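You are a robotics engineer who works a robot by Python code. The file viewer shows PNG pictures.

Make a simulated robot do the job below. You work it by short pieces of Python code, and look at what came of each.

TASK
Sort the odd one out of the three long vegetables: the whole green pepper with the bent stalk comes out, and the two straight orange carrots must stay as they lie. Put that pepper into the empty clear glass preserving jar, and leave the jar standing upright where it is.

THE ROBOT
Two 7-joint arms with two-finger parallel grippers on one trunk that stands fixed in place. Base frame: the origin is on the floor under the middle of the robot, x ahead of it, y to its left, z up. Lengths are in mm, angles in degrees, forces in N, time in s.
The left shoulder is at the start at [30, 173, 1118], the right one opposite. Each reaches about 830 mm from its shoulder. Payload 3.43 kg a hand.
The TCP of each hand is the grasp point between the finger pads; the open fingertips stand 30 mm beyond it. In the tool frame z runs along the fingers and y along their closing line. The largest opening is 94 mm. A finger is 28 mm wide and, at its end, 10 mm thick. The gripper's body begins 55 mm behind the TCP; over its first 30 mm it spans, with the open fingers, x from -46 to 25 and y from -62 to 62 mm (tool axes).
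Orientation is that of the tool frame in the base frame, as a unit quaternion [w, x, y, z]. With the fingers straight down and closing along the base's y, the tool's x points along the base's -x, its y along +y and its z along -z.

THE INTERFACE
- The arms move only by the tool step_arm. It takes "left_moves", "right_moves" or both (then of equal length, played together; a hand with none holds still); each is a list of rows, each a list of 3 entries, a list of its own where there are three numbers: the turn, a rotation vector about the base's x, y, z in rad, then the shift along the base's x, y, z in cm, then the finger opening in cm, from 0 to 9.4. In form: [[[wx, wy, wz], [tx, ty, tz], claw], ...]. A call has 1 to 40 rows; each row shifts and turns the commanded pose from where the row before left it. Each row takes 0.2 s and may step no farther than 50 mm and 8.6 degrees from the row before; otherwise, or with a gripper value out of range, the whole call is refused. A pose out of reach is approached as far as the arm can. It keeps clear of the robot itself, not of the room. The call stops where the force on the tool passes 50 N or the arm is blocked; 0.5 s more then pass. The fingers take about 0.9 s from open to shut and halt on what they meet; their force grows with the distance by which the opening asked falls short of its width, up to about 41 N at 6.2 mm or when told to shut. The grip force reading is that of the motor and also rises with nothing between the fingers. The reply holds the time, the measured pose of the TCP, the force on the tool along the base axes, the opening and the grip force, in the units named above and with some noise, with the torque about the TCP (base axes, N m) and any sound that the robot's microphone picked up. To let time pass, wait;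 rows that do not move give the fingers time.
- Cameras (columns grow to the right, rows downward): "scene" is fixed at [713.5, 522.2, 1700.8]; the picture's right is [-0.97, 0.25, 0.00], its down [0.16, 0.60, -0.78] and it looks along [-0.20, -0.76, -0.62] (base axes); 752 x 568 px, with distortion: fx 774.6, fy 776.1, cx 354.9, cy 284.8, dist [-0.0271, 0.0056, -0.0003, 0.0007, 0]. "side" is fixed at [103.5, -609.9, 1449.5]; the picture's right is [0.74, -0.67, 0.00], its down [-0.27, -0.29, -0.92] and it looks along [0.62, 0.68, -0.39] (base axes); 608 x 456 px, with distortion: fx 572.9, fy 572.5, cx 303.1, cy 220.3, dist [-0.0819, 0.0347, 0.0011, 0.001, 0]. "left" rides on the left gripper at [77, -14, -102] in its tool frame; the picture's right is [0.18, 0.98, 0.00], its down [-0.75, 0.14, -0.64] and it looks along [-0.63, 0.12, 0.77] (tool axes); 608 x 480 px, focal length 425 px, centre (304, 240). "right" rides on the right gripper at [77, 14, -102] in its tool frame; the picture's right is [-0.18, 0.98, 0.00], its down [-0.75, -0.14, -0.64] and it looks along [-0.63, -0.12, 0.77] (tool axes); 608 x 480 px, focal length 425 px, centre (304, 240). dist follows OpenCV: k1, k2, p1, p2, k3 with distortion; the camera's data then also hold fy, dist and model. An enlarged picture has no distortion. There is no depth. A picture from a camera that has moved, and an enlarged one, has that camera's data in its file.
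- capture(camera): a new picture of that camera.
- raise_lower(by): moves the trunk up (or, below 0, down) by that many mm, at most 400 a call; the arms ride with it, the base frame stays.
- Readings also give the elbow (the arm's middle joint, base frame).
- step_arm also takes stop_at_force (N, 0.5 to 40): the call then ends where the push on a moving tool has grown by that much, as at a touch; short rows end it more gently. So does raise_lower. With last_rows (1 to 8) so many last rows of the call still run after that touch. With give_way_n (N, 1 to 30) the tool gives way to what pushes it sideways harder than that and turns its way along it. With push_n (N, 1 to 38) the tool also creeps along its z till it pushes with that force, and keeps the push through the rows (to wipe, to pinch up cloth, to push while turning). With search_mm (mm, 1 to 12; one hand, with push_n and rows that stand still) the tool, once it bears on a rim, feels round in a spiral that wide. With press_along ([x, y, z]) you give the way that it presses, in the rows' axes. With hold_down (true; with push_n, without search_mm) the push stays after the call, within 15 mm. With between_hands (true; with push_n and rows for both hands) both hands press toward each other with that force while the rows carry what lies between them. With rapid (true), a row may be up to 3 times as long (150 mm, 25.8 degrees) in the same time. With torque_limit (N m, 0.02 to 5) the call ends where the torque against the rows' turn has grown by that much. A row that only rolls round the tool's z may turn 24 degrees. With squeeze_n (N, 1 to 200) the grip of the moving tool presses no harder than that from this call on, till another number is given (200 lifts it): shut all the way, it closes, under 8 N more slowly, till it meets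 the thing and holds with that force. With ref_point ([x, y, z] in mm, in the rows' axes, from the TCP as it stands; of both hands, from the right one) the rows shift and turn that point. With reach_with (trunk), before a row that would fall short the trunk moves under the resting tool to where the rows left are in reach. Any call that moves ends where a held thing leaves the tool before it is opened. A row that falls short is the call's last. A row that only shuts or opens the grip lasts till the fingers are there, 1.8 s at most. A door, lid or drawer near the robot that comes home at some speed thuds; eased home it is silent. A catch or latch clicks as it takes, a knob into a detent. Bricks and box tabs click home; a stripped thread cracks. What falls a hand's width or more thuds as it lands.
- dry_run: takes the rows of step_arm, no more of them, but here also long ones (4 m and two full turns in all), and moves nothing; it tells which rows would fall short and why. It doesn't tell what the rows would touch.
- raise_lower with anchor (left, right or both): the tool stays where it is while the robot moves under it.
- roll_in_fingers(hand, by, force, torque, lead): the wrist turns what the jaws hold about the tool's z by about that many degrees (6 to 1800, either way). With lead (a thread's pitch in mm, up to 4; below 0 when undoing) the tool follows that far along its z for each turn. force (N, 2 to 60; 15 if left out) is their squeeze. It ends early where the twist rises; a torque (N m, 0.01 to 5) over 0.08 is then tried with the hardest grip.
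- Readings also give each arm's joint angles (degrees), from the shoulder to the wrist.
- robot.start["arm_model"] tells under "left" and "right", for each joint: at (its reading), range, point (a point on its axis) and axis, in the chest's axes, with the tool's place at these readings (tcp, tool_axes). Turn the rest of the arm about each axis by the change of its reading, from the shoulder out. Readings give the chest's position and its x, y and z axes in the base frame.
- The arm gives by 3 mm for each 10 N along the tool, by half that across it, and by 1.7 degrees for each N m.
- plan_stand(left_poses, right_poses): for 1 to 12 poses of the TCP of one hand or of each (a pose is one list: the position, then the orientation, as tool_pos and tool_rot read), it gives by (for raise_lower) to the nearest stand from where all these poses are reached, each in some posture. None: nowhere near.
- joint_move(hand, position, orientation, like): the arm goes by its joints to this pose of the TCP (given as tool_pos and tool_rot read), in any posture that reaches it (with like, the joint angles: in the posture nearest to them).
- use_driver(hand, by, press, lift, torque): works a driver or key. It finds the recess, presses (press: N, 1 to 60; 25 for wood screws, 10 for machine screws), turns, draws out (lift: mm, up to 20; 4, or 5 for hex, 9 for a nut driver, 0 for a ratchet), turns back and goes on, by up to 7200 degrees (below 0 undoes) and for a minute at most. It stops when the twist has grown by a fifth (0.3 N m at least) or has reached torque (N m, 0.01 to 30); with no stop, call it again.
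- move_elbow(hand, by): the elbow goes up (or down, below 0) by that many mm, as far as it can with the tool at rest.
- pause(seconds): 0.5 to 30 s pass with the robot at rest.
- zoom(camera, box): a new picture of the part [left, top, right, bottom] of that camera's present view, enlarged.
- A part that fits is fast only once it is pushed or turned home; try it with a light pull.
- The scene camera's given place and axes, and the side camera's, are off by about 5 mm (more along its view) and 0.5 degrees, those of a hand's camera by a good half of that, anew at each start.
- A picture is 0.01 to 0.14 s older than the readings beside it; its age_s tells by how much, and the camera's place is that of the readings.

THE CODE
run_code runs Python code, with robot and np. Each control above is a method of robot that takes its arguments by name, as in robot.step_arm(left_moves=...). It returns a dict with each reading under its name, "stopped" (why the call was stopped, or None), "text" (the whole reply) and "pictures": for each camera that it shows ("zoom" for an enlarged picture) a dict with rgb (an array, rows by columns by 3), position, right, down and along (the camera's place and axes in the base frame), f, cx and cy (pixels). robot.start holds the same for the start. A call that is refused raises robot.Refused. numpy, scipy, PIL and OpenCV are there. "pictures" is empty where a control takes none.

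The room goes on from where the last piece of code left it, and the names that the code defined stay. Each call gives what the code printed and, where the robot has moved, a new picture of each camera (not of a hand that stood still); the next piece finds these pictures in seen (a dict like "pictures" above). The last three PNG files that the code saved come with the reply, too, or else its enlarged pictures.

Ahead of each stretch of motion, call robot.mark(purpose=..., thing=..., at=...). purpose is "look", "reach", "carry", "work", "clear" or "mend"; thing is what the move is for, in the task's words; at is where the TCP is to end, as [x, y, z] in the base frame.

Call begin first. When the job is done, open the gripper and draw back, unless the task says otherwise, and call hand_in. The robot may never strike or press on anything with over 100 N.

Request:
begin()

```text
The code runs in /workdir/runs/start0.
t: 0.0
left_tool_pos: [406.5, 137.4, 1329.6]
left_tool_rot: [0.0, 0.0, 1.0, 0.001]
left_force: [-0.1, -0.9, 0.1]
left_torque: [0.02, 0.01, -0.01]
left_gripper_width: 94.0
left_finger_force: 0.0
left_joint angles: [-22.0, 16.8, 4.3, 64.5, -20.1, 107.0, 21.7]
left_elbow: [147.2, 230.6, 1416.6]
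right_tool_pos: [426.4, -268.2, 1344.4]
right_tool_rot: [0.0, 0.0, 1.0, 0.0]
right_force: [-1.2, 0.2, 0.4]
right_torque: [-0.04, 0.02, 0.0]
right_gripper_width: 94.0
right_finger_force: 0.0
right_joint angles: [-9.5, 18.9, -2.1, 49.1, -21.0, 113.2, -0.7]
right_elbow: [165.2, -254.5, 1400.8]
trunk travel left (down, up): [-235.0, 175.0]
chest position: [-0.6, -0.5, 1118.6]
chest axes: [[1.0, -0.0002, 0.0], [0.0002, 1.0, 0.0], [0.0, 0.0, 1.0]]
at 0 s; pictures: scene, right, left, side
```

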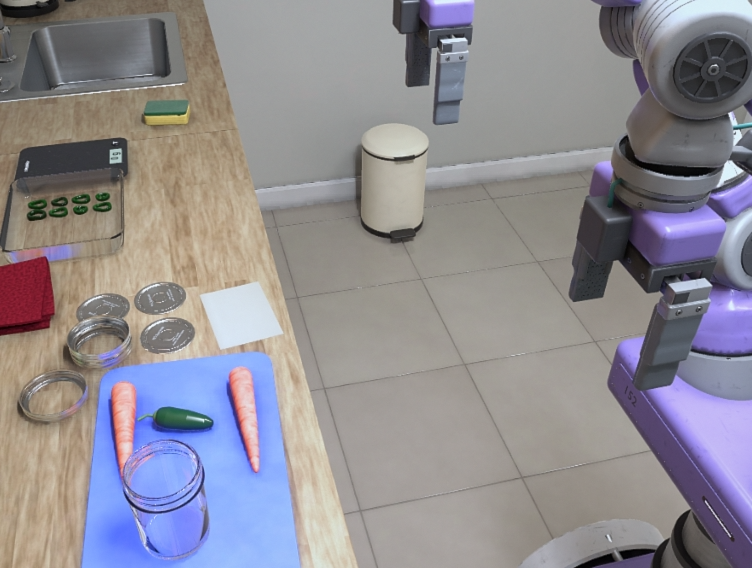

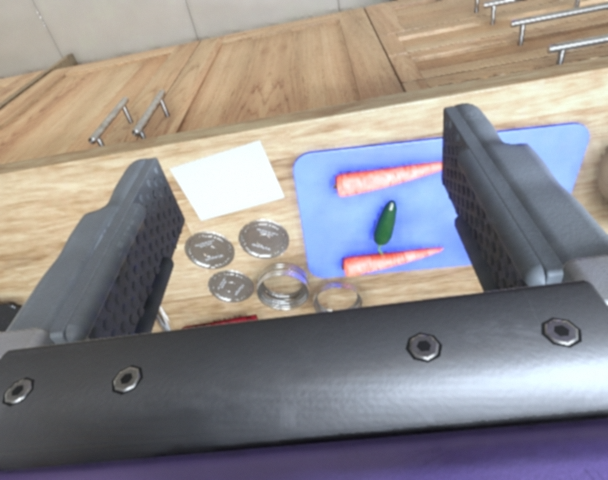

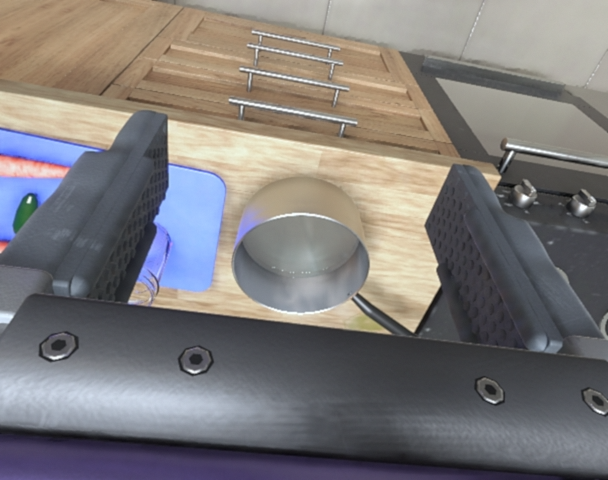

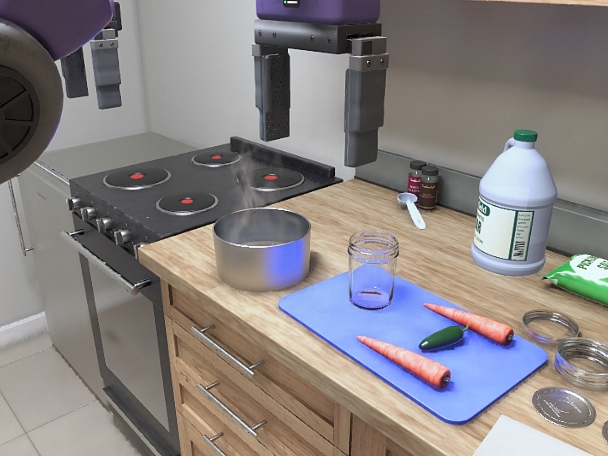

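```python
from PIL import Image
import cv2
S=robot.start
print(S.keys())
for k,p in S['pictures'].items():
    print(k,{a:b for a,b in p.items() if a!='rgb'})
z1=robot.zoom(camera='scene',box=[90,340,290,568])
z2=robot.zoom(camera='side',box=[330,215,530,405])
z3=robot.zoom(camera='right',box=[320,150,470,290])
for i,z in enumerate([z1,z2,z3]):
    p=z['pictures']['zoom']; print(p['rgb'].shape,{a:b for a,b in p.items() if a!='rgb'})
    Image.fromarray(p['rgb']).save(f'z{i}.png')
print(S['arm_model'])
```

```text
dict_keys(['stopped', 'text', 't', 'left_tool_pos', 'left_tool_rot', 'left_force', 'left_torque', 'left_gripper_width', 'left_finger_force', 'left_joint angles', 'left_elbow', 'right_tool_pos', 'right_tool_rot', 'right_force', 'right_torque', 'right_gripper_width', 'right_finger_force', 'right_joint angles', 'right_elbow', 'trunk travel left (down, up)', 'chest position', 'chest axes', 'pictures', 'arm_model'])
scene {'position': array([ 713.5,  522.2, 1700.8]), 'right': array([-0.9679,  0.2513,  0.    ]), 'down': array([ 0.1562,  0.6017, -0.7833]), 'along': array([-0.1968, -0.7582, -0.6217]), 'f': 774.6, 'cx': 354.9, 'cy': 284.8, 'fy': 776.1, 'dist': array([-0.0271,  0.0056, -0.0003,  0.0007,  0.    ]), 'model': 'radial', 'age_s': 0.085}
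right {'position': array([ 348. , -253.1, 1446.8]), 'right': array([0.1838, 0.9829, 0.0026]), 'down': array([ 0.7532, -0.1425,  0.6423]), 'along': array([ 0.6316, -0.116 , -0.7665]), 'f': 424.6, 'cx': 304.0, 'cy': 240.0, 'age_s': 0.05}
left {'position': array([ 327.9,  124.5, 1432.2]), 'right': array([-0.1833,  0.9831,  0.    ]), 'down': array([0.754 , 0.1405, 0.6417]), 'along': array([ 0.6308,  0.1176, -0.7669]), 'f': 424.6, 'cx': 304.0, 'cy': 240.0, 'age_s': 0.028}
side {'position': array([ 103.5, -609.9, 1449.5]), 'right': array([ 0.7389, -0.6738,  0.    ]), 'down': array([-0.2656, -0.2912, -0.9191]), 'along': array([ 0.6193,  0.6791, -0.3941]), 'f': 572.9, 'cx': 303.1, 'cy': 220.3, 'fy': 572.5, 'dist': array([-0.0819,  0.0347,  0.0011,  0.001 ,  0.    ]), 'model': 'radial', 'age_s': 0.085}
(567, 752, 3) {'position': array([ 713.5,  522.2, 1700.8]), 'right': array([-0.9679,  0.2513,  0.    ]), 'down': array([ 0.1562,  0.6017, -0.7833]), 'along': array([-0.1968, -0.7582, -0.6217]), 'f': 1913.1, 'cx': 785.7, 'cy': -136.2, 'age_s': 0.085}
(454, 608, 3) {'position': array([ 103.5, -609.9, 1449.5]), 'right': array([ 0.7389, -0.6738,  0.    ]), 'down': array([-0.2656, -0.2912, -0.9191]), 'along': array([ 0.6193,  0.6791, -0.3941]), 'f': 1345.0, 'cx': 1.3, 'cy': 12.8, 'age_s': 0.085}
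(480, 608, 3) {'position': array([ 348. , -253.1, 1446.8]), 'right': array([0.1838, 0.9829, 0.0026]), 'down': array([ 0.7532, -0.1425,  0.6423]), 'along': array([ 0.6316, -0.116 , -0.7665]), 'f': 1455.9, 'cx': -8.0, 'cy': 308.6, 'age_s': 0.05}
{'left': {'at': [-22.0, 16.77, 4.32, 64.45, -20.07, 107.0, 21.68], 'range': [[-129.0, 129.0], [-84.0, 118.0], [-147.0, 147.0], [2.0, 147.0], [-164.0, 164.0], [-115.0, 115.0], [-172.0, 172.0]], 'point': [[30.0, 119.2, -148.5], [30.0, 173.4, 0.0], [55.9, 195.4, 90.6], [146.6, 228.8, 297.5], [226.7, 210.1, 357.3], [406.5, 138.6, 416.4], [406.5, 138.6, 346.4]], 'axis': [[0.0, 0.3429, 0.9394], [0.3746, 0.871, -0.3179], [-0.2675, -0.2268, -0.9365], [0.4404, 0.8357, -0.3282], [-0.8886, 0.3534, -0.2923], [0.3696, 0.9292, 0.0], [0.0001, 0.0, 1.0]], 'slides': [False, False, False, False, False, False, False], 'tcp': [406.5, 138.6, 211.4], 'tool_axes': [[-1.0, 0.0002, 0.0001], [0.0002, 1.0, 0.0], [-0.0001, 0.0, -1.0]]}, 'right': {'at': [-9.5, 18.91, -2.11, 49.12, -20.95, 113.23, -0.66], 'range': [[-129.0, 129.0], [-84.0, 118.0], [-147.0, 147.0], [2.0, 147.0], [-164.0, 164.0], [-115.0, 115.0], [-172.0, 172.0]], 'point': [[30.0, -119.2, -148.5], [30.0, -173.4, 0.0], [60.9, -200.0, 87.7], [166.4, -253.9, 283.1], [240.6, -267.4, 351.1], [426.6, -269.5, 431.0], [426.6, -269.5, 361.0]], 'axis': [[0.0, 0.3429, -0.9394], [-0.1651, 0.9265, 0.3382], [0.3196, -0.2741, 0.907], [-0.1306, 0.9353, 0.3287], [0.9188, -0.0104, 0.3947], [0.0113, 0.9999, 0.0002], [0.0002, 0.0002, -1.0]], 'slides': [False, False, False, False, False, False, False], 'tcp': [426.6, -269.5, 226.0], 'tool_axes': [[-1.0, -0.0003, -0.0002], [-0.0003, 1.0, 0.0002], [0.0002, 0.0002, -1.0]]}}
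at 0 s; pictures: z0.png, z1.png, z2.png
```

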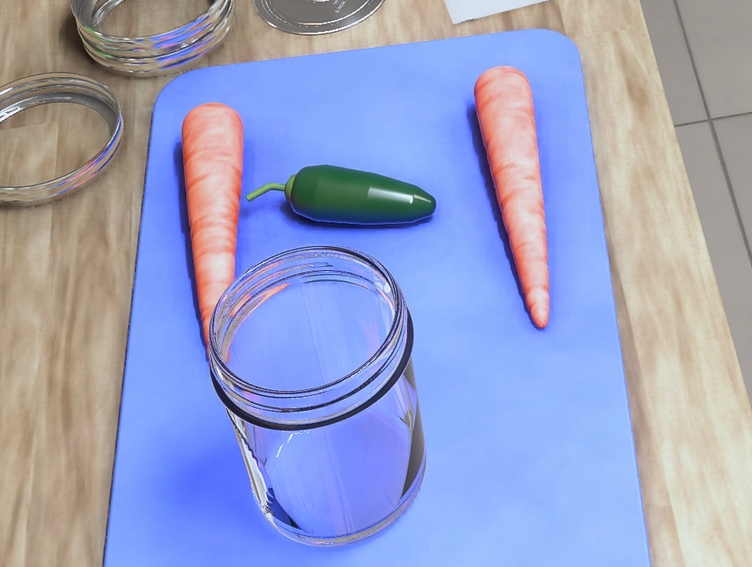

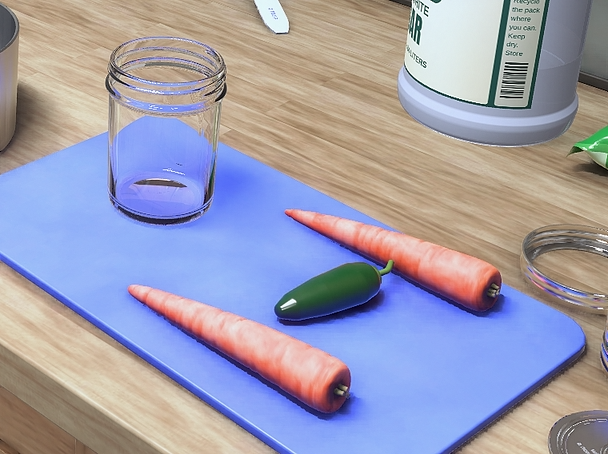

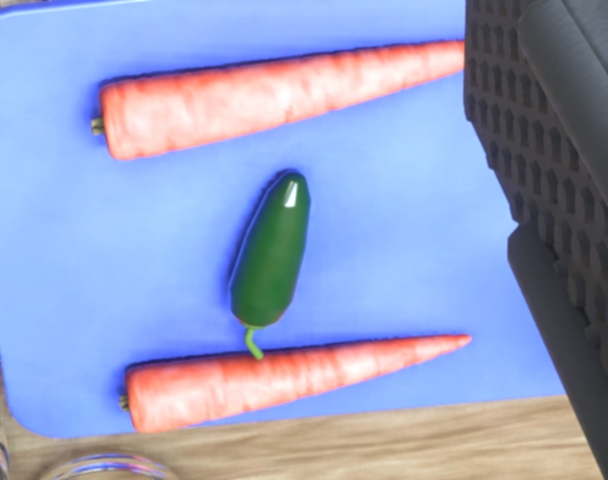

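```python
Z=[z['pictures']['zoom'] for z in (z1,z2,z3)]
def ray(p,u,v):
    fy=p.get('fy',p['f'])
    if 'dist' in p:
        K=np.array([[p['f'],0,p['cx']],[0,fy,p['cy']],[0,0,1]])
        x,y=cv2.undistortPoints(np.array([[[u,v]]],float),K,np.array(p['dist']))[0,0]
    else:
        x=(u-p['cx'])/p['f'];y=(v-p['cy'])/fy
    d=np.array(p['along'])+x*np.array(p['right'])+y*np.array(p['down'])
    return np.array(p['position'],float),d/np.linalg.norm(d)
def tri(*rs):
    A=np.zeros((3,3));b=np.zeros(3)
    for o,d in rs:
        M=np.eye(3)-np.outer(d,d);A+=M;b+=M@o
    x=np.linalg.solve(A,b)
    return x.round(1),[round(float(np.linalg.norm(np.cross(x-o,d))),1) for o,d in rs]
def onz(p,u,v,z):
    o,d=ray(p,u,v);return o+d*(z-o[2])/d[2]
def proj(p,X):
    X=np.atleast_2d(X)-np.array(p['position'])
    z=X@p['along']
    return np.c_[p['cx']+p['f']*(X@p['right'])/z,p['cy']+p.get('fy',p['f'])*(X@p['down'])/z]
pts={'ptip':[(436,204),(276,311),(295,172)],
'stalk end':[(248,198),(391,262),(260,357)],
'stalk base':[(286,187),(380,272),(250,328)],
'far carrot tip':[None,(285,212),(471,339)],
'near carrot tip':[(541,328),(129,289),None],
'near carrot stem':[None,(346,391),(93,127)],
'far carrot stem':[None,(498,291),(121,402)],
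}
for k,v in pts.items():
    print(k,tri(*[ray(Z[i],*q) for i,q in enumerate(v) if q]))
print('rim', tri(ray(Z[0],307,320),ray(Z[1],167,62)))
print('bottom', tri(ray(Z[0],340,470),ray(Z[1],162,196)))
a=robot.zoom(camera='scene',box=[105,430,235,565])
b=robot.zoom(camera='side',box=[325,222,425,317])
c=robot.zoom(camera='scene',box=[120,385,245,455])
J=[z['pictures']['zoom'] for z in (a,b,c)]
for i,p in enumerate(J): Image.fromarray(p['rgb']).save(f'j{i}.png')
```

```text
ptip (array([ 724.3, -190.1,  925.8]), [3.2, 3.0, 1.7])
stalk end (array([ 820.7, -213.3,  932.8]), [3.8, 3.0, 3.2])
stalk base (array([ 801.3, -216.2,  933.9]), [4.7, 3.6, 2.6])
far carrot tip (array([ 853.1, -107. ,  909.6]), [0.3, 0.3])
near carrot tip (array([ 681.3, -101.9,  916.7]), [2.2, 2.2])
near carrot stem (array([ 685.1, -272.2,  930.8]), [1.5, 1.5])
far carrot stem (array([ 845.8, -280.8,  930.1]), [1.3, 1.3])
rim (array([ 783.3,  -39.6, 1032.6]), [2.0, 2.0])
bottom (array([785. , -40.7, 920.7]), [1.7, 1.7])
at 0 s; pictures: j0.png, j1.png, j2.png
```

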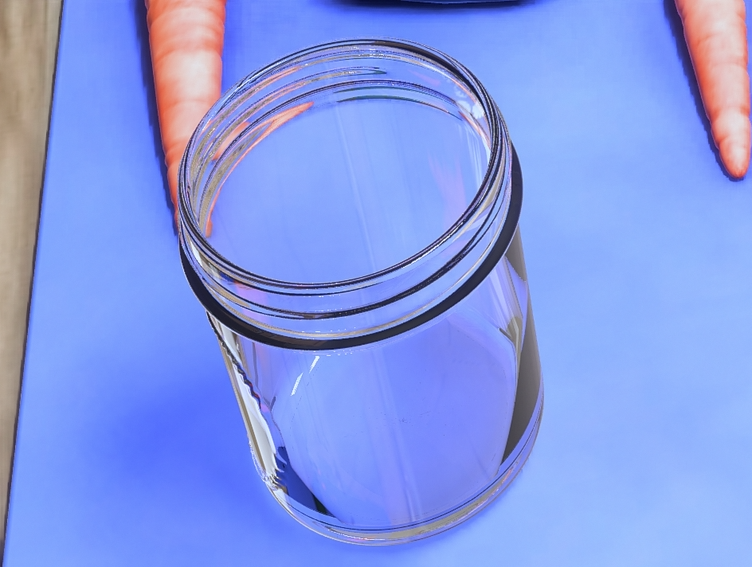

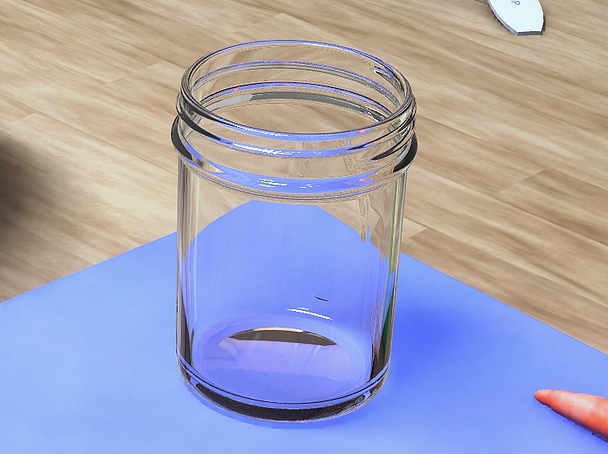

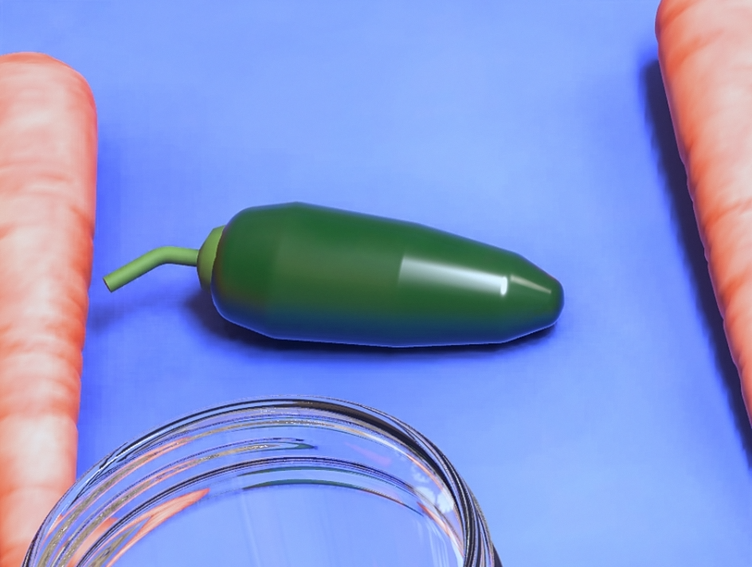

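```python
from scipy.optimize import least_squares
from scipy.spatial.transform import Rotation as Rot
rimS=[(180,180),(200,125),(250,77),(310,47),(370,38),(430,48),(475,78),(503,120),(503,165),(475,215),(430,256),(380,282),(320,294),(260,286),(210,258),(186,222)]
rimD=[(181,85),(195,62),(235,45),(290,40),(345,48),(390,67),(412,95),(400,120),(360,136),(300,141),(240,131),(198,110)]
for z in (1025,1030,1035):
  for p,L in ((J[0],rimS),(J[1],rimD)):
    P=np.array([onz(p,u,v,z) for u,v in L])
    r=least_squares(lambda q:np.hypot(P[:,0]-q[0],P[:,1]-q[1])-q[2],[780,-40,40])
    print(z,r.x.round(1),np.std(r.fun).round(2))
g1=robot.zoom(camera='side',box=[220,0,420,180])
g2=robot.zoom(camera='scene',box=[540,100,752,400])
g3=robot.zoom(camera='scene',box=[370,0,520,135])
for i,z in enumerate([g1,g2,g3]): Image.fromarray(z['pictures']['zoom']['rgb']).save(f'g{i}.png')
def Rtool(yaw,tilt,roll=0):
    R0=Rot.from_matrix(np.diag([-1,1,-1.]))
    return Rot.from_euler('z',yaw,degrees=True)*Rot.from_euler('y',-tilt,degrees=True)*R0*Rot.from_euler('z',roll,degrees=True)
def q(R):
    x,y,z,w=R.as_quat();return [float(w),float(x),float(y),float(z)]
def Rq(qq): return Rot.from_quat([qq[1],qq[2],qq[3],qq[0]])
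for t in (0,20,30,35,40,45):
    print(t,robot.plan_stand(right_poses=[[745,-197,945]+q(Rtool(-18,t))])['text'])
for t in (30,40,45,50,55):
    print(t,robot.plan_stand(right_poses=[[770,-42,1045]+q(Rtool(10,t,180))])['text'])
```

```text
1025 [782.6 -45.3  41.1] 0.33
1025 [800.7 -27.4  42.4] 0.64
1030 [782.1 -41.1  40.8] 0.33
1030 [792.4 -34.3  41.9] 0.63
1035 [781.6 -36.9  40.5] 0.33
1035 [784.2 -41.1  41.4] 0.62
0 by: None
20 by: None
30 by: None
35 by: None
40 by: 0.0
45 by: 0.0
30 by: None
40 by: None
45 by: None
50 by: None
55 by: 0.0
at 0 s; pictures: scene, side, g0.png, g1.png, g2.png
```

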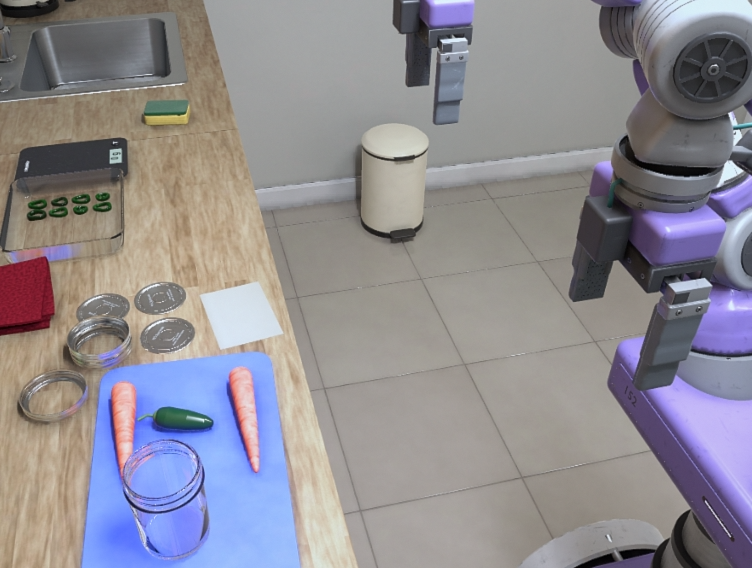

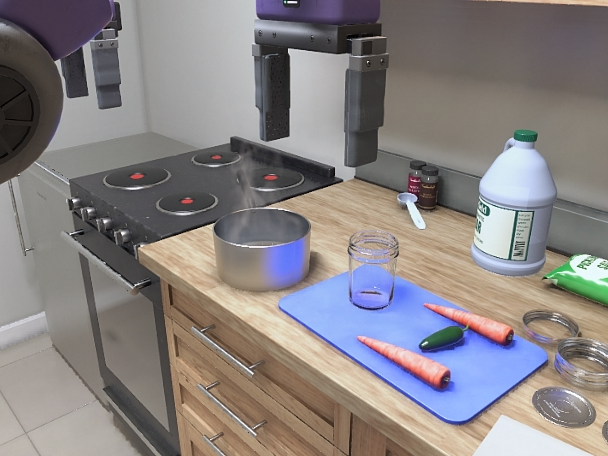

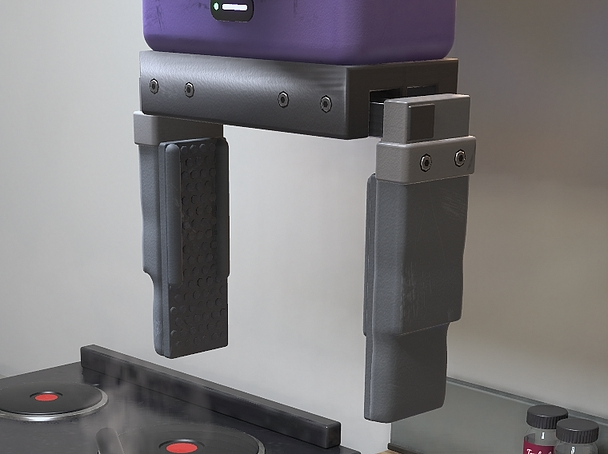

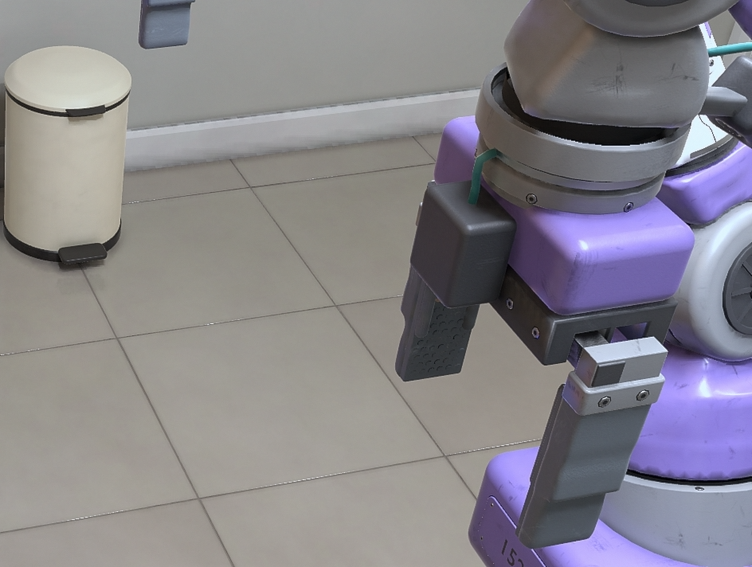

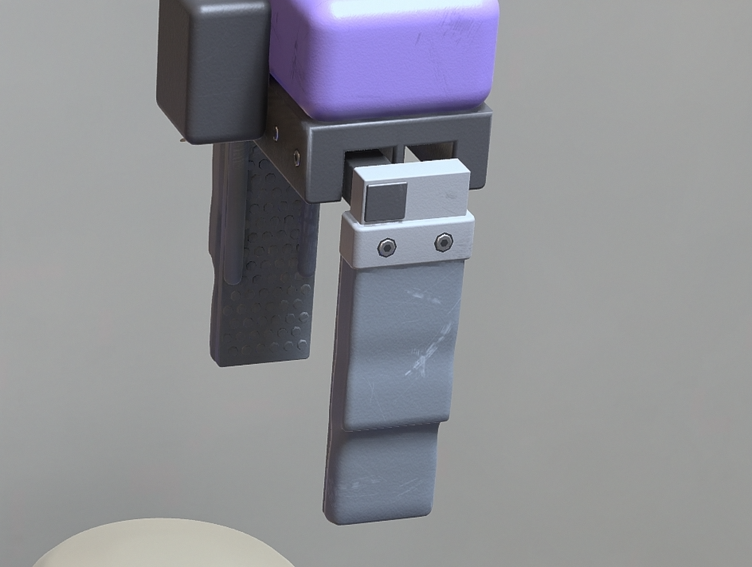

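```python
def rows_from(poses,p0,R0):
    out=[];p=np.array(p0,float);R=R0
    for P,Rn,c in poses:
        out.append([(Rn*R.inv()).as_rotvec().tolist(),((np.array(P)-p)/10).tolist(),float(c)])
        p=np.array(P,float);R=Rn
    return out
def slerp(Ra,Rb,s): return Rot.from_rotvec((Rb*Ra.inv()).as_rotvec()*s)*Ra
def ss(s): s=np.clip(s,0,1);return s*s*(3-2*s)
p0=np.array(S['right_tool_pos']);R0=Rq(S['right_tool_rot'])
G=np.array([742,-196,946.]);RG=Rtool(-18,40)
pre=G-80*RG.apply([0,0,1])
for sg in (1,-1):
  for t2,yw in ((52,10),(55,10),(55,0),(55,20)):
    poses=[(pre,RG,6),(G,RG,6),(G+[-20,5,100],RG,3)]
    for s in (0.25,0.5,0.75,1):
        poses.append(((G+[-20,5,100])*(1-s)+s*np.array([770,-41,1140]),Rtool(-18+(yw+18)*s,40+(t2-40)*s,sg*180*s),3))
    poses.append((np.array([770,-41,1050]),poses[-1][1],3))
    r=robot.dry_run(right_moves=rows_from(poses,p0,R0))
    print(sg,t2,yw,r['text'])
print(r.keys())
AM=S['arm_model']['right']
def fk(j,chest=(-0.6,-0.5,1118.6)):
    T=np.eye(4)
    for a,a0,pt,ax in zip(j,AM['at'],AM['point'],AM['axis']):
        R=Rot.from_rotvec(np.radians(a-a0)*np.array(ax)/np.linalg.norm(ax)).as_matrix()
        M=np.eye(4);M[:3,:3]=R;M[:3,3]=np.array(pt)-R@pt;T=T@M
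    return T[:3,:3]@AM['tcp']+T[:3,3]+chest, T[:3,:3]@np.array(AM['tool_axes']).T
for e in (2,5,10,15,20,30,49):
    j=list(AM['at']);j[3]=e;P,R=fk(j,(0,0,0));print(e,np.linalg.norm(P-205*R[:,2]-[30,-173.4,0]))
```

```text
1 52 10 every row is in reach
1 55 10 every row is in reach
1 55 0 every row is in reach
1 55 20 every row is in reach
-1 52 10 every row is in reach
-1 55 10 every row is in reach
-1 55 0 every row is in reach
-1 55 20 every row is in reach
dict_keys(['stopped', 'text', 'every row is in reach', 'pictures'])
2 621.1467069836126
5 622.5102364072573
10 623.8358745817144
15 623.975873133025
20 622.9299643077246
30 617.2906905447913
49 593.7190432219435
at 0 s; pictures: scene, side
```

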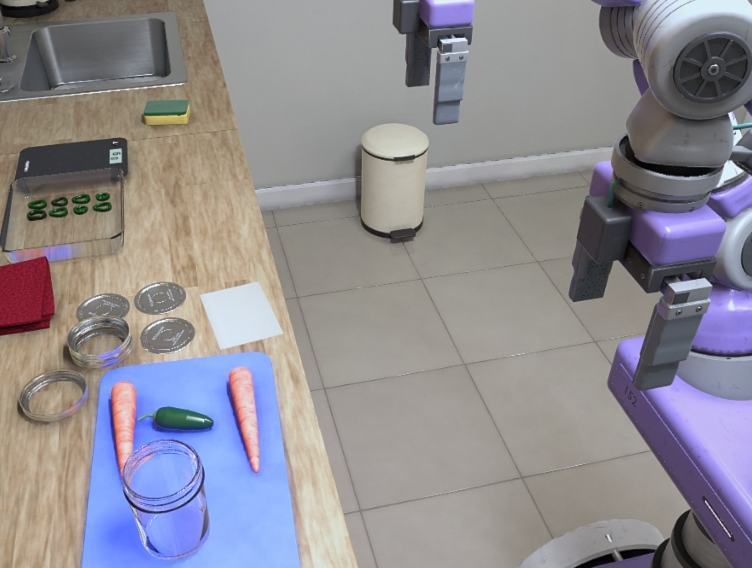

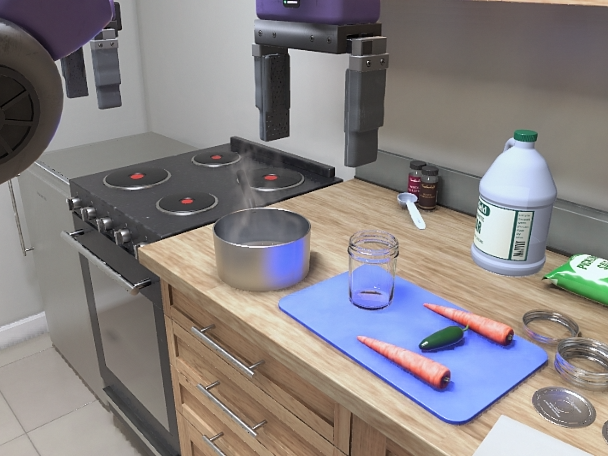

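```python
def check(rows):
    print(len(rows),'rows, max step',max(np.linalg.norm(r[1])*10 for r in rows).round(1),'mm',max(np.degrees(np.linalg.norm(r[0])) for r in rows).round(1),'deg')
N=16
ctrl=pre-120*RG.apply([0,0,1])
poses=[]
for i in range(1,N+1):
    s=ss(i/N)
    P=(1-s)**2*p0+2*s*(1-s)*ctrl+s*s*pre
    poses.append((P,slerp(R0,RG,s),9.4+(6.0-9.4)*s))
rows=rows_from(poses,p0,R0);check(rows)
if max(np.linalg.norm(r[1]) for r in rows)<5:
    robot.mark(purpose='reach',thing='green pepper',at=G.tolist())
    r=robot.step_arm(right_moves=rows);print(r['text'])
    cmdP,cmdR=pre.copy(),RG
```

```text
16 rows, max step 45.5 mm 4.1 deg
t: 3.7
left_tool_pos: [406.5, 137.5, 1329.6]
left_tool_rot: [0.0, 0.0, 1.0, 0.001]
left_force: [0.3, -0.1, 0.0]
left_torque: [0.02, 0.0, -0.01]
left_gripper_width: 94.0
left_finger_force: 0.2
left_joint angles: [-22.0, 16.8, 4.3, 64.4, -20.1, 107.0, 21.7]
left_elbow: [147.2, 230.6, 1416.6]
right_tool_pos: [693.4, -180.7, 1006.1]
right_tool_rot: [0.338, 0.148, 0.928, -0.055]
right_force: [-0.2, -1.9, -0.1]
right_torque: [0.02, -0.02, 0.01]
right_gripper_width: 60.9
right_finger_force: 0.1
right_joint angles: [-18.0, 54.0, -23.0, 73.0, -40.3, 23.8, 53.8]
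right_elbow: [299.6, -158.9, 1296.9]
right joints allow a turn about the tool's z of: [190.0, -240.0]
trunk travel left (down, up): [-235.0, 175.0]
chest position: [-0.6, -0.4, 1118.6]
chest axes: [[1.0, 0.0, 0.0], [0.0, 1.0, -0.0001], [0.0, 0.0001, 1.0]]
at 4 s; pictures: scene, right, side
```

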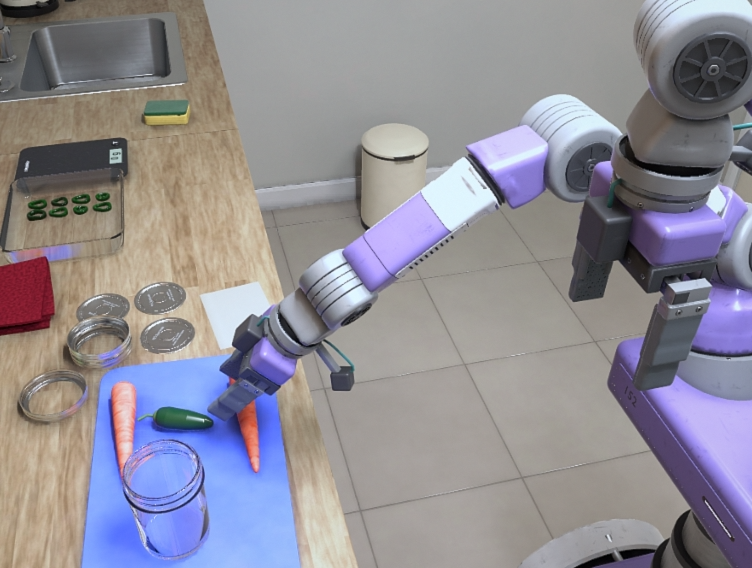

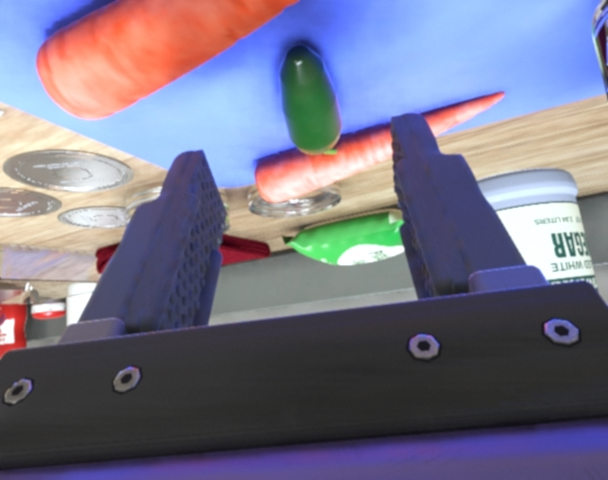

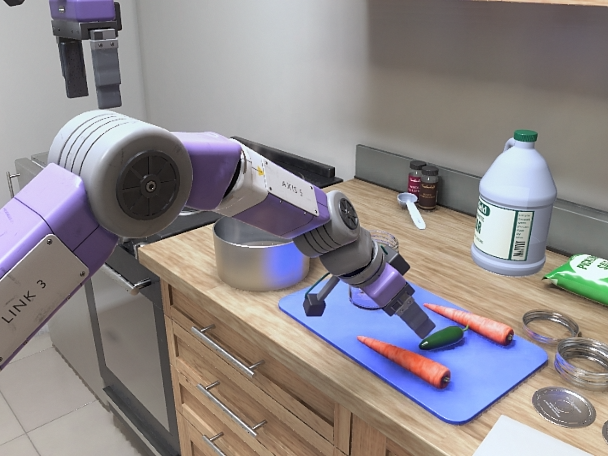

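```python
r1=r;seen1=dict(seen)
a=robot.zoom(camera='scene',box=[125,345,285,480])
b=robot.zoom(camera='side',box=[350,270,520,395])
c=robot.zoom(camera='right',box=[160,0,520,260])
K=[z['pictures']['zoom'] for z in (a,b,c)]
for i,p in enumerate(K): Image.fromarray(p['rgb']).save(f'k{i}.png')
P1=np.array(r1['right_tool_pos']);R1=Rq(r1['right_tool_rot'])
w=r1['right_gripper_width']/2
for x in (14,-14):
  for y in (-w-10,-w,w,w+10):
    X=P1+R1.apply([x,y,30]);print(x,round(y),X.round(1),[proj(p,X)[0].round(0).tolist() for p in K])
for X in ([724.3,-190.1,925.8],[820.7,-213.3,932.8],[853,-107,910]):
    print([proj(p,X)[0].round(0).tolist() for p in K])
```

```text
14 -40 [ 688.9 -221.9  974.2] [[487.0, 122.0], [258.0, 244.0], [35.0, 261.0]]
14 -30 [ 692.  -212.4  974.2] [[481.0, 144.0], [244.0, 231.0], [81.0, 253.0]]
14 30 [ 711.  -154.5  974.1] [[443.0, 291.0], [162.0, 158.0], [379.0, 202.0]]
14 40 [ 714.1 -145.   974. ] [[436.0, 316.0], [150.0, 146.0], [430.0, 193.0]]
-14 -40 [ 709.3 -228.5  992.2] [[413.0, 78.0], [306.0, 195.0], [79.0, 367.0]]
-14 -30 [ 712.4 -219.   992.2] [[407.0, 100.0], [291.0, 182.0], [121.0, 361.0]]
-14 30 [ 731.4 -161.2  992.1] [[364.0, 246.0], [207.0, 111.0], [387.0, 320.0]]
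-14 40 [ 734.5 -151.7  992.1] [[357.0, 271.0], [194.0, 101.0], [433.0, 313.0]]
[[403.0, 321.0], [239.0, 274.0], [223.0, 83.0]]
[[83.0, 310.0], [411.0, 199.0], [290.0, 254.0]]
[[-4.0, 652.0], [259.0, 125.0], [586.0, 142.0]]
at 4 s; pictures: k0.png, k1.png, k2.png
```

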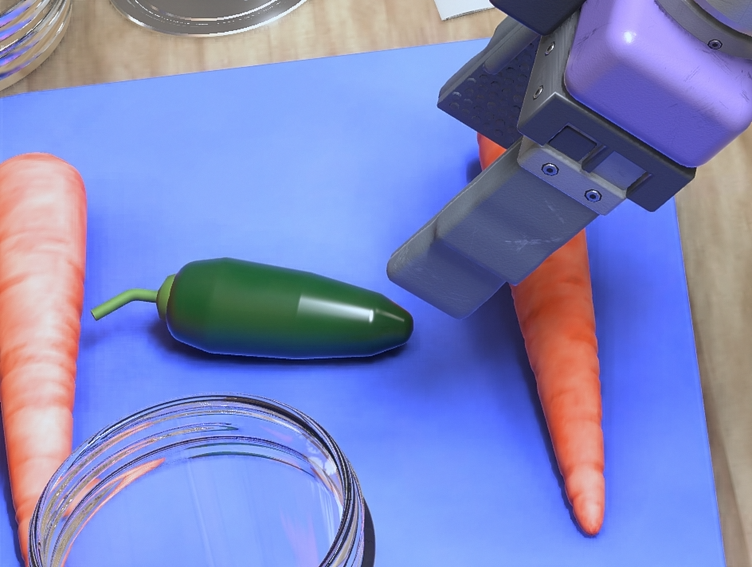

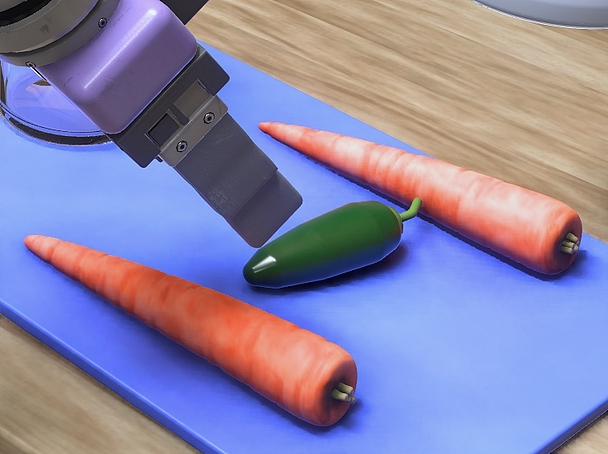

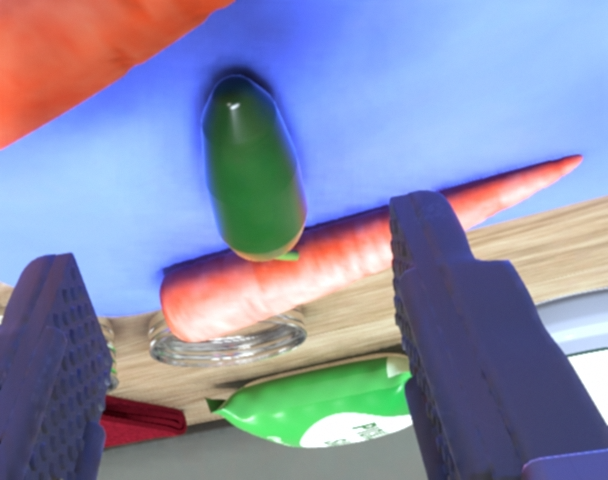

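```python
Gz=[z['pictures']['zoom'] for z in (g1,g2,g3)]
PL=np.array(S['left_tool_pos']);RL=Rq(S['left_tool_rot'])
def adj(p,c):
    B=np.array([p['right'],p['down'],p['along']]).T
    B2=B@Rot.from_rotvec(np.radians(c[3:])).as_matrix()
    o=dict(p);o['position']=np.array(p['position'])+B@c[:3];o['right'],o['down'],o['along']=B2.T
    return o
known=[]
def add(ci,p,P,R,L):
    for (x,y),uv in L: known.append((ci,p,P+R.apply([x,y,30]),uv))
add(0,K[0],P1,R1,[((14,w+10),(461,321)),((-14,w+10),(385,275)),((-14,-w),(436,106))])
add(1,K[1],P1,R1,[((14,-w-10),(257,251)),((-14,-w-10),(306,201))])
add(2,K[2],P1,R1,[((14,-w-1.5),(73,252)),((14,w+1.5),(390,198)),((-14,-w-1.5),(112,360)),((-14,w+1.5),(395,318))])
add(1,Gz[0],p0,R0,[((14,-57),(376,424)),((-14,-57),(445,405)),((14,47),(167,359)),((-14,47),(228,346))])
add(0,Gz[2],p0,R0,[((-14,57),(329,526)),((14,57),(431,516)),((-14,-47),(217,367)),((14,-47),(309,359))])
add(0,Gz[1],PL,RL,[((-14,57),(527,550)),((14,57),(592,540)),((-14,-47),(402,381)),((14,-47),(462,374))])
obs={'stalk end':[(0,K[0],95,314),(1,K[1],417,200),(2,K[2],298,256),(2,Z[2],260,357)],
'stalk base':[(0,K[0],160,296),(1,K[1],401,217),(2,Z[2],250,328)],
'ptip':[(0,K[0],413,325),(1,K[1],246,276),(2,Z[2],295,173)],
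'far tip':[(1,K[1],259,125),(2,K[2],582,159),(2,Z[2],471,339)],
'near tip':[(0,K[0],592,534),(1,K[1],25,240)],
'near stem':[(1,K[1],350,396),(2,Z[2],93,127)],
'far stem':[(1,K[1],575,245),(2,Z[2],121,402)]}
names=list(obs)
X0=np.concatenate([np.zeros(18)]+[tri(*[ray(p,u,v) for _,p,u,v in obs[n]])[0] for n in names]+[[783,-39,1034,41]])
def res(x):
    C=x[:18].reshape(3,6);out=[C[0]/[4,4,7,.4,.4,.4],C[1]/[4,4,7,.4,.4,.4],C[2]/[2,2,3,.25,.25,.25]]
    def e(ci,p,X,uv,s):
        pp=adj(p,C[ci]);d=np.linalg.norm(X-pp['position'])
        return (proj(pp,X)[0]-uv)*d/p['f']/s
    for ci,p,X,uv in known: out.append(e(ci,p,X,uv,1.0))
    for i,n in enumerate(names):
        for ci,p,u,v in obs[n]: out.append(e(ci,p,x[18+3*i:21+3*i],(u,v),0.8))
    jx,jy,jz,jr=x[-4:]
    for ci,p,L in ((0,J[0],rimS),(1,J[1],rimD)):
        pp=adj(p,C[ci]);P=np.array([onz(pp,u,v,jz) for u,v in L]);out.append((np.hypot(P[:,0]-jx,P[:,1]-jy)-jr)/1.5)
    return np.concatenate(out)
sol=least_squares(res,X0);C=sol.x[:18].reshape(3,6)
print(C.round(2),np.std(sol.fun),np.abs(sol.fun).max())
W={n:sol.x[18+3*i:21+3*i] for i,n in enumerate(names)}
for n in W: print(n,W[n].round(1))
JAR=sol.x[-4:];print('jar',JAR.round(1))
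ax=W['stalk base']-W['ptip'];L=np.linalg.norm(ax);ax/=L;print(L,ax,np.degrees(np.arctan2(ax[1],ax[0])),np.degrees(np.arcsin(ax[2])))
pp=adj(K[0],C[0])
for top,bot in (((226,258),(208,354)),((315,273),(298,359)),((381,293),(372,355))):
    rr=[]
    for uv in (top,bot):
        o,d=ray(pp,*uv);X,e=tri((o,d),(W['ptip'],ax));rr.append((round(float((X-W['ptip'])@ax),1),2*e[0]))
    print(rr)
print('board corner',tri(ray(adj(S['pictures']['scene'],C[0]),266,355),ray(adj(S['pictures']['side'],C[1]),456,421),ray(adj(S['pictures']['right'],C[2]),298,157)))
print('jar bottom', tri(ray(adj(Z[0],C[0]),340,475),ray(adj(Z[1],C[1]),162,199)))
```

```text
[[-1.51 -4.47 -7.58  0.   -0.36 -0.46]
 [-1.59  0.12  4.17  0.17  0.18  0.11]
 [ 0.11 -0.45  1.61 -0.23 -0.1  -0.16]] 0.48483739359370365 1.598847619518694
stalk end [ 826.1 -213.1  933.2]
stalk base [ 806.5 -216.5  933.9]
ptip [ 728.8 -190.6  926.3]
far tip [ 846.4 -111.4  919.1]
near tip [ 685.5 -100.9  920. ]
near stem [ 683.3 -273.2  935.4]
far stem [ 841.8 -281.7  935.8]
jar [ 788.5  -38.8 1035.8   41.2]
82.184664103711 [ 0.94484536 -0.31425714  0.09224799] -18.397211193677435 5.292945705217333
[(62.6, 13.8), (63.2, 16.6)]
[(33.8, 12.4), (34.8, 14.8)]
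[(12.1, 8.8), (11.9, 10.6)]
board corner (array([ 640.1, -315.6,  915.5]), [0.8, 2.6, 2.5])
jar bottom (array([790.6, -38.9, 919.7]), [0.0, 0.0])
at 4 s; pictures: none, as the robot has not moved
```

```python
corner=W['ptip']+33*ax;corner[2]=919.5;corner[1]+=0.5
G=corner-RG.apply([14,0,30]);print(G)
N=6
poses=[(cmdP+(G-cmdP)*ss(i/N),RG,6.0+(5.0-6.0)*ss(i/N)) for i in range(1,N+1)]
rows=rows_from(poses,cmdP,cmdR);check(rows)
d=robot.dry_run(right_moves=rows);print(d['text'])
if d.get('every row is in reach') is not None or 'every row is in reach' in d['text']:
    robot.mark(purpose='reach',thing='green pepper',at=G.tolist())
    r=robot.step_arm(right_moves=rows);print(r['text'])
    cmdP=G.copy()
    a=robot.zoom(camera='scene',box=[125,365,285,480])
    b=robot.zoom(camera='side',box=[380,285,500,375])
```

```text
[ 751.86812727 -197.87110107  951.48035983]
6 rows, max step 20.0 mm 0.0 deg
every row is in reach
t: 5.2
left_tool_pos: [406.6, 137.3, 1329.6]
left_tool_rot: [0.0, 0.0, 1.0, 0.001]
left_force: [-0.1, -0.9, -0.4]
left_torque: [-0.02, 0.01, -0.01]
left_gripper_width: 94.0
left_finger_force: 0.0
left_joint angles: [-22.0, 16.8, 4.3, 64.4, -20.1, 107.0, 21.7]
left_elbow: [147.2, 230.6, 1416.6]
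right_tool_pos: [751.6, -199.9, 952.7]
right_tool_rot: [0.336, 0.147, 0.929, -0.055]
right_force: [0.3, 0.3, 0.1]
right_torque: [0.0, -0.01, -0.02]
right_gripper_width: 51.2
right_finger_force: 0.2
right_joint angles: [-6.6, 69.4, -14.4, 46.8, -36.2, 30.9, 43.0]
right_elbow: [340.0, -174.7, 1204.3]
right joints allow a turn about the tool's z of: [170.0, -230.0]
trunk travel left (down, up): [-235.0, 175.0]
chest position: [-0.5, -0.5, 1118.6]
chest axes: [[1.0, 0.0, -0.0001], [0.0, 1.0, 0.0001], [0.0001, -0.0001, 1.0]]
at 5 s; pictures: scene, right, side, 039_zoom.png, 040_zoom.png
```

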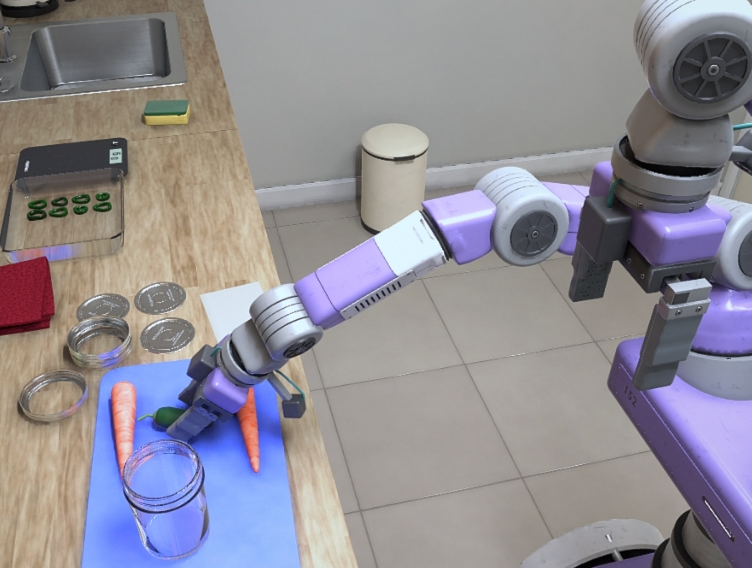

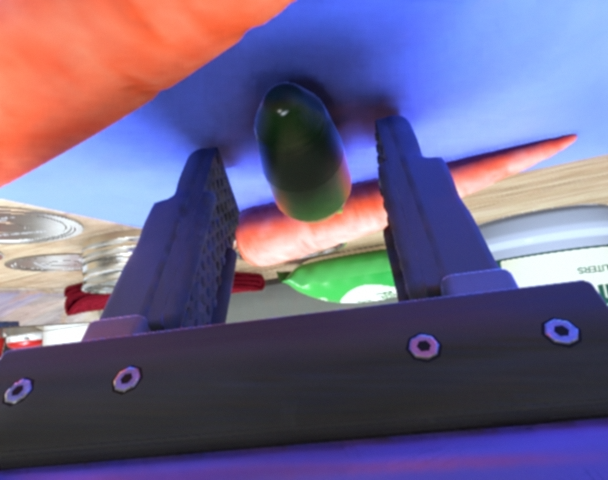

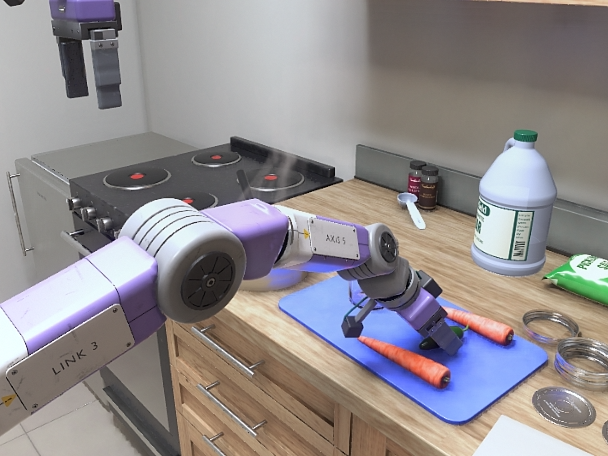

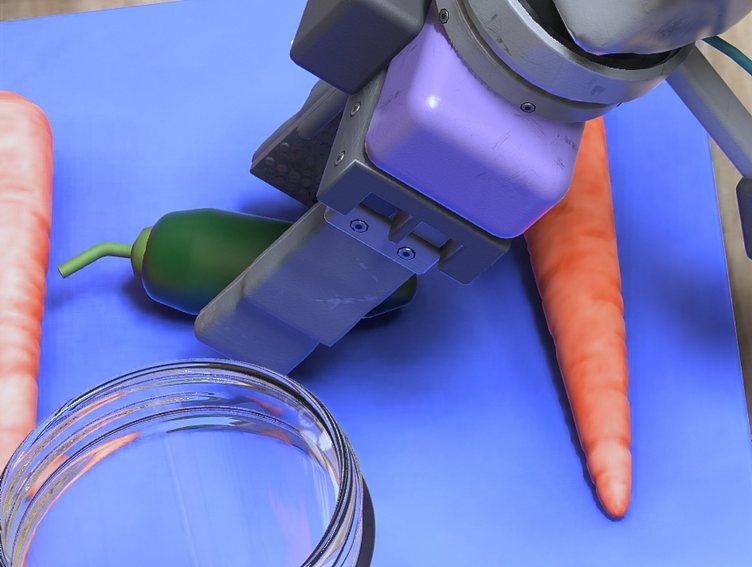

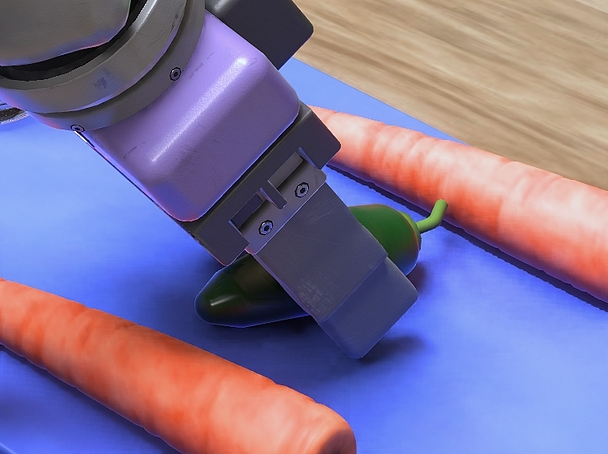

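```python
dP=np.array([0.3,1.5,-2.2])
robot.mark(purpose='reach',thing='green pepper',at=(cmdP+dP).tolist())
r=robot.step_arm(right_moves=[[[0,0,0],(dP/10).tolist(),0],[[0,0,0],[0,0,0],0]],squeeze_n=14);print(r['text'])
cmdP=cmdP+dP;rg=r
a=robot.zoom(camera='scene',box=[125,365,285,480])
b=robot.zoom(camera='side',box=[380,285,500,375])
```

```text
t: 6.6
left_tool_pos: [406.5, 137.4, 1329.6]
left_tool_rot: [0.0, 0.0, 1.0, 0.001]
left_force: [-0.2, -0.1, -0.3]
left_torque: [-0.01, 0.01, -0.02]
left_gripper_width: 94.0
left_finger_force: 0.1
left_joint angles: [-22.0, 16.8, 4.3, 64.4, -20.1, 107.0, 21.7]
left_elbow: [147.2, 230.6, 1416.6]
right_tool_pos: [752.9, -196.4, 950.2]
right_tool_rot: [0.34, 0.148, 0.927, -0.055]
right_force: [0.5, 0.3, 0.1]
right_torque: [-0.03, 0.03, 0.0]
right_gripper_width: 36.7
right_finger_force: 0.2
right_joint angles: [-6.9, 69.8, -15.0, 46.9, -36.4, 30.1, 44.0]
right_elbow: [342.9, -177.0, 1202.9]
right joints allow a turn about the tool's z of: [170.0, -230.0]
trunk travel left (down, up): [-235.0, 175.0]
chest position: [-0.6, -0.5, 1118.6]
chest axes: [[1.0, 0.0, 0.0], [0.0, 1.0, 0.0], [0.0, 0.0, 1.0]]
at 7 s; pictures: scene, right, side, 043_zoom.png, 044_zoom.png
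```

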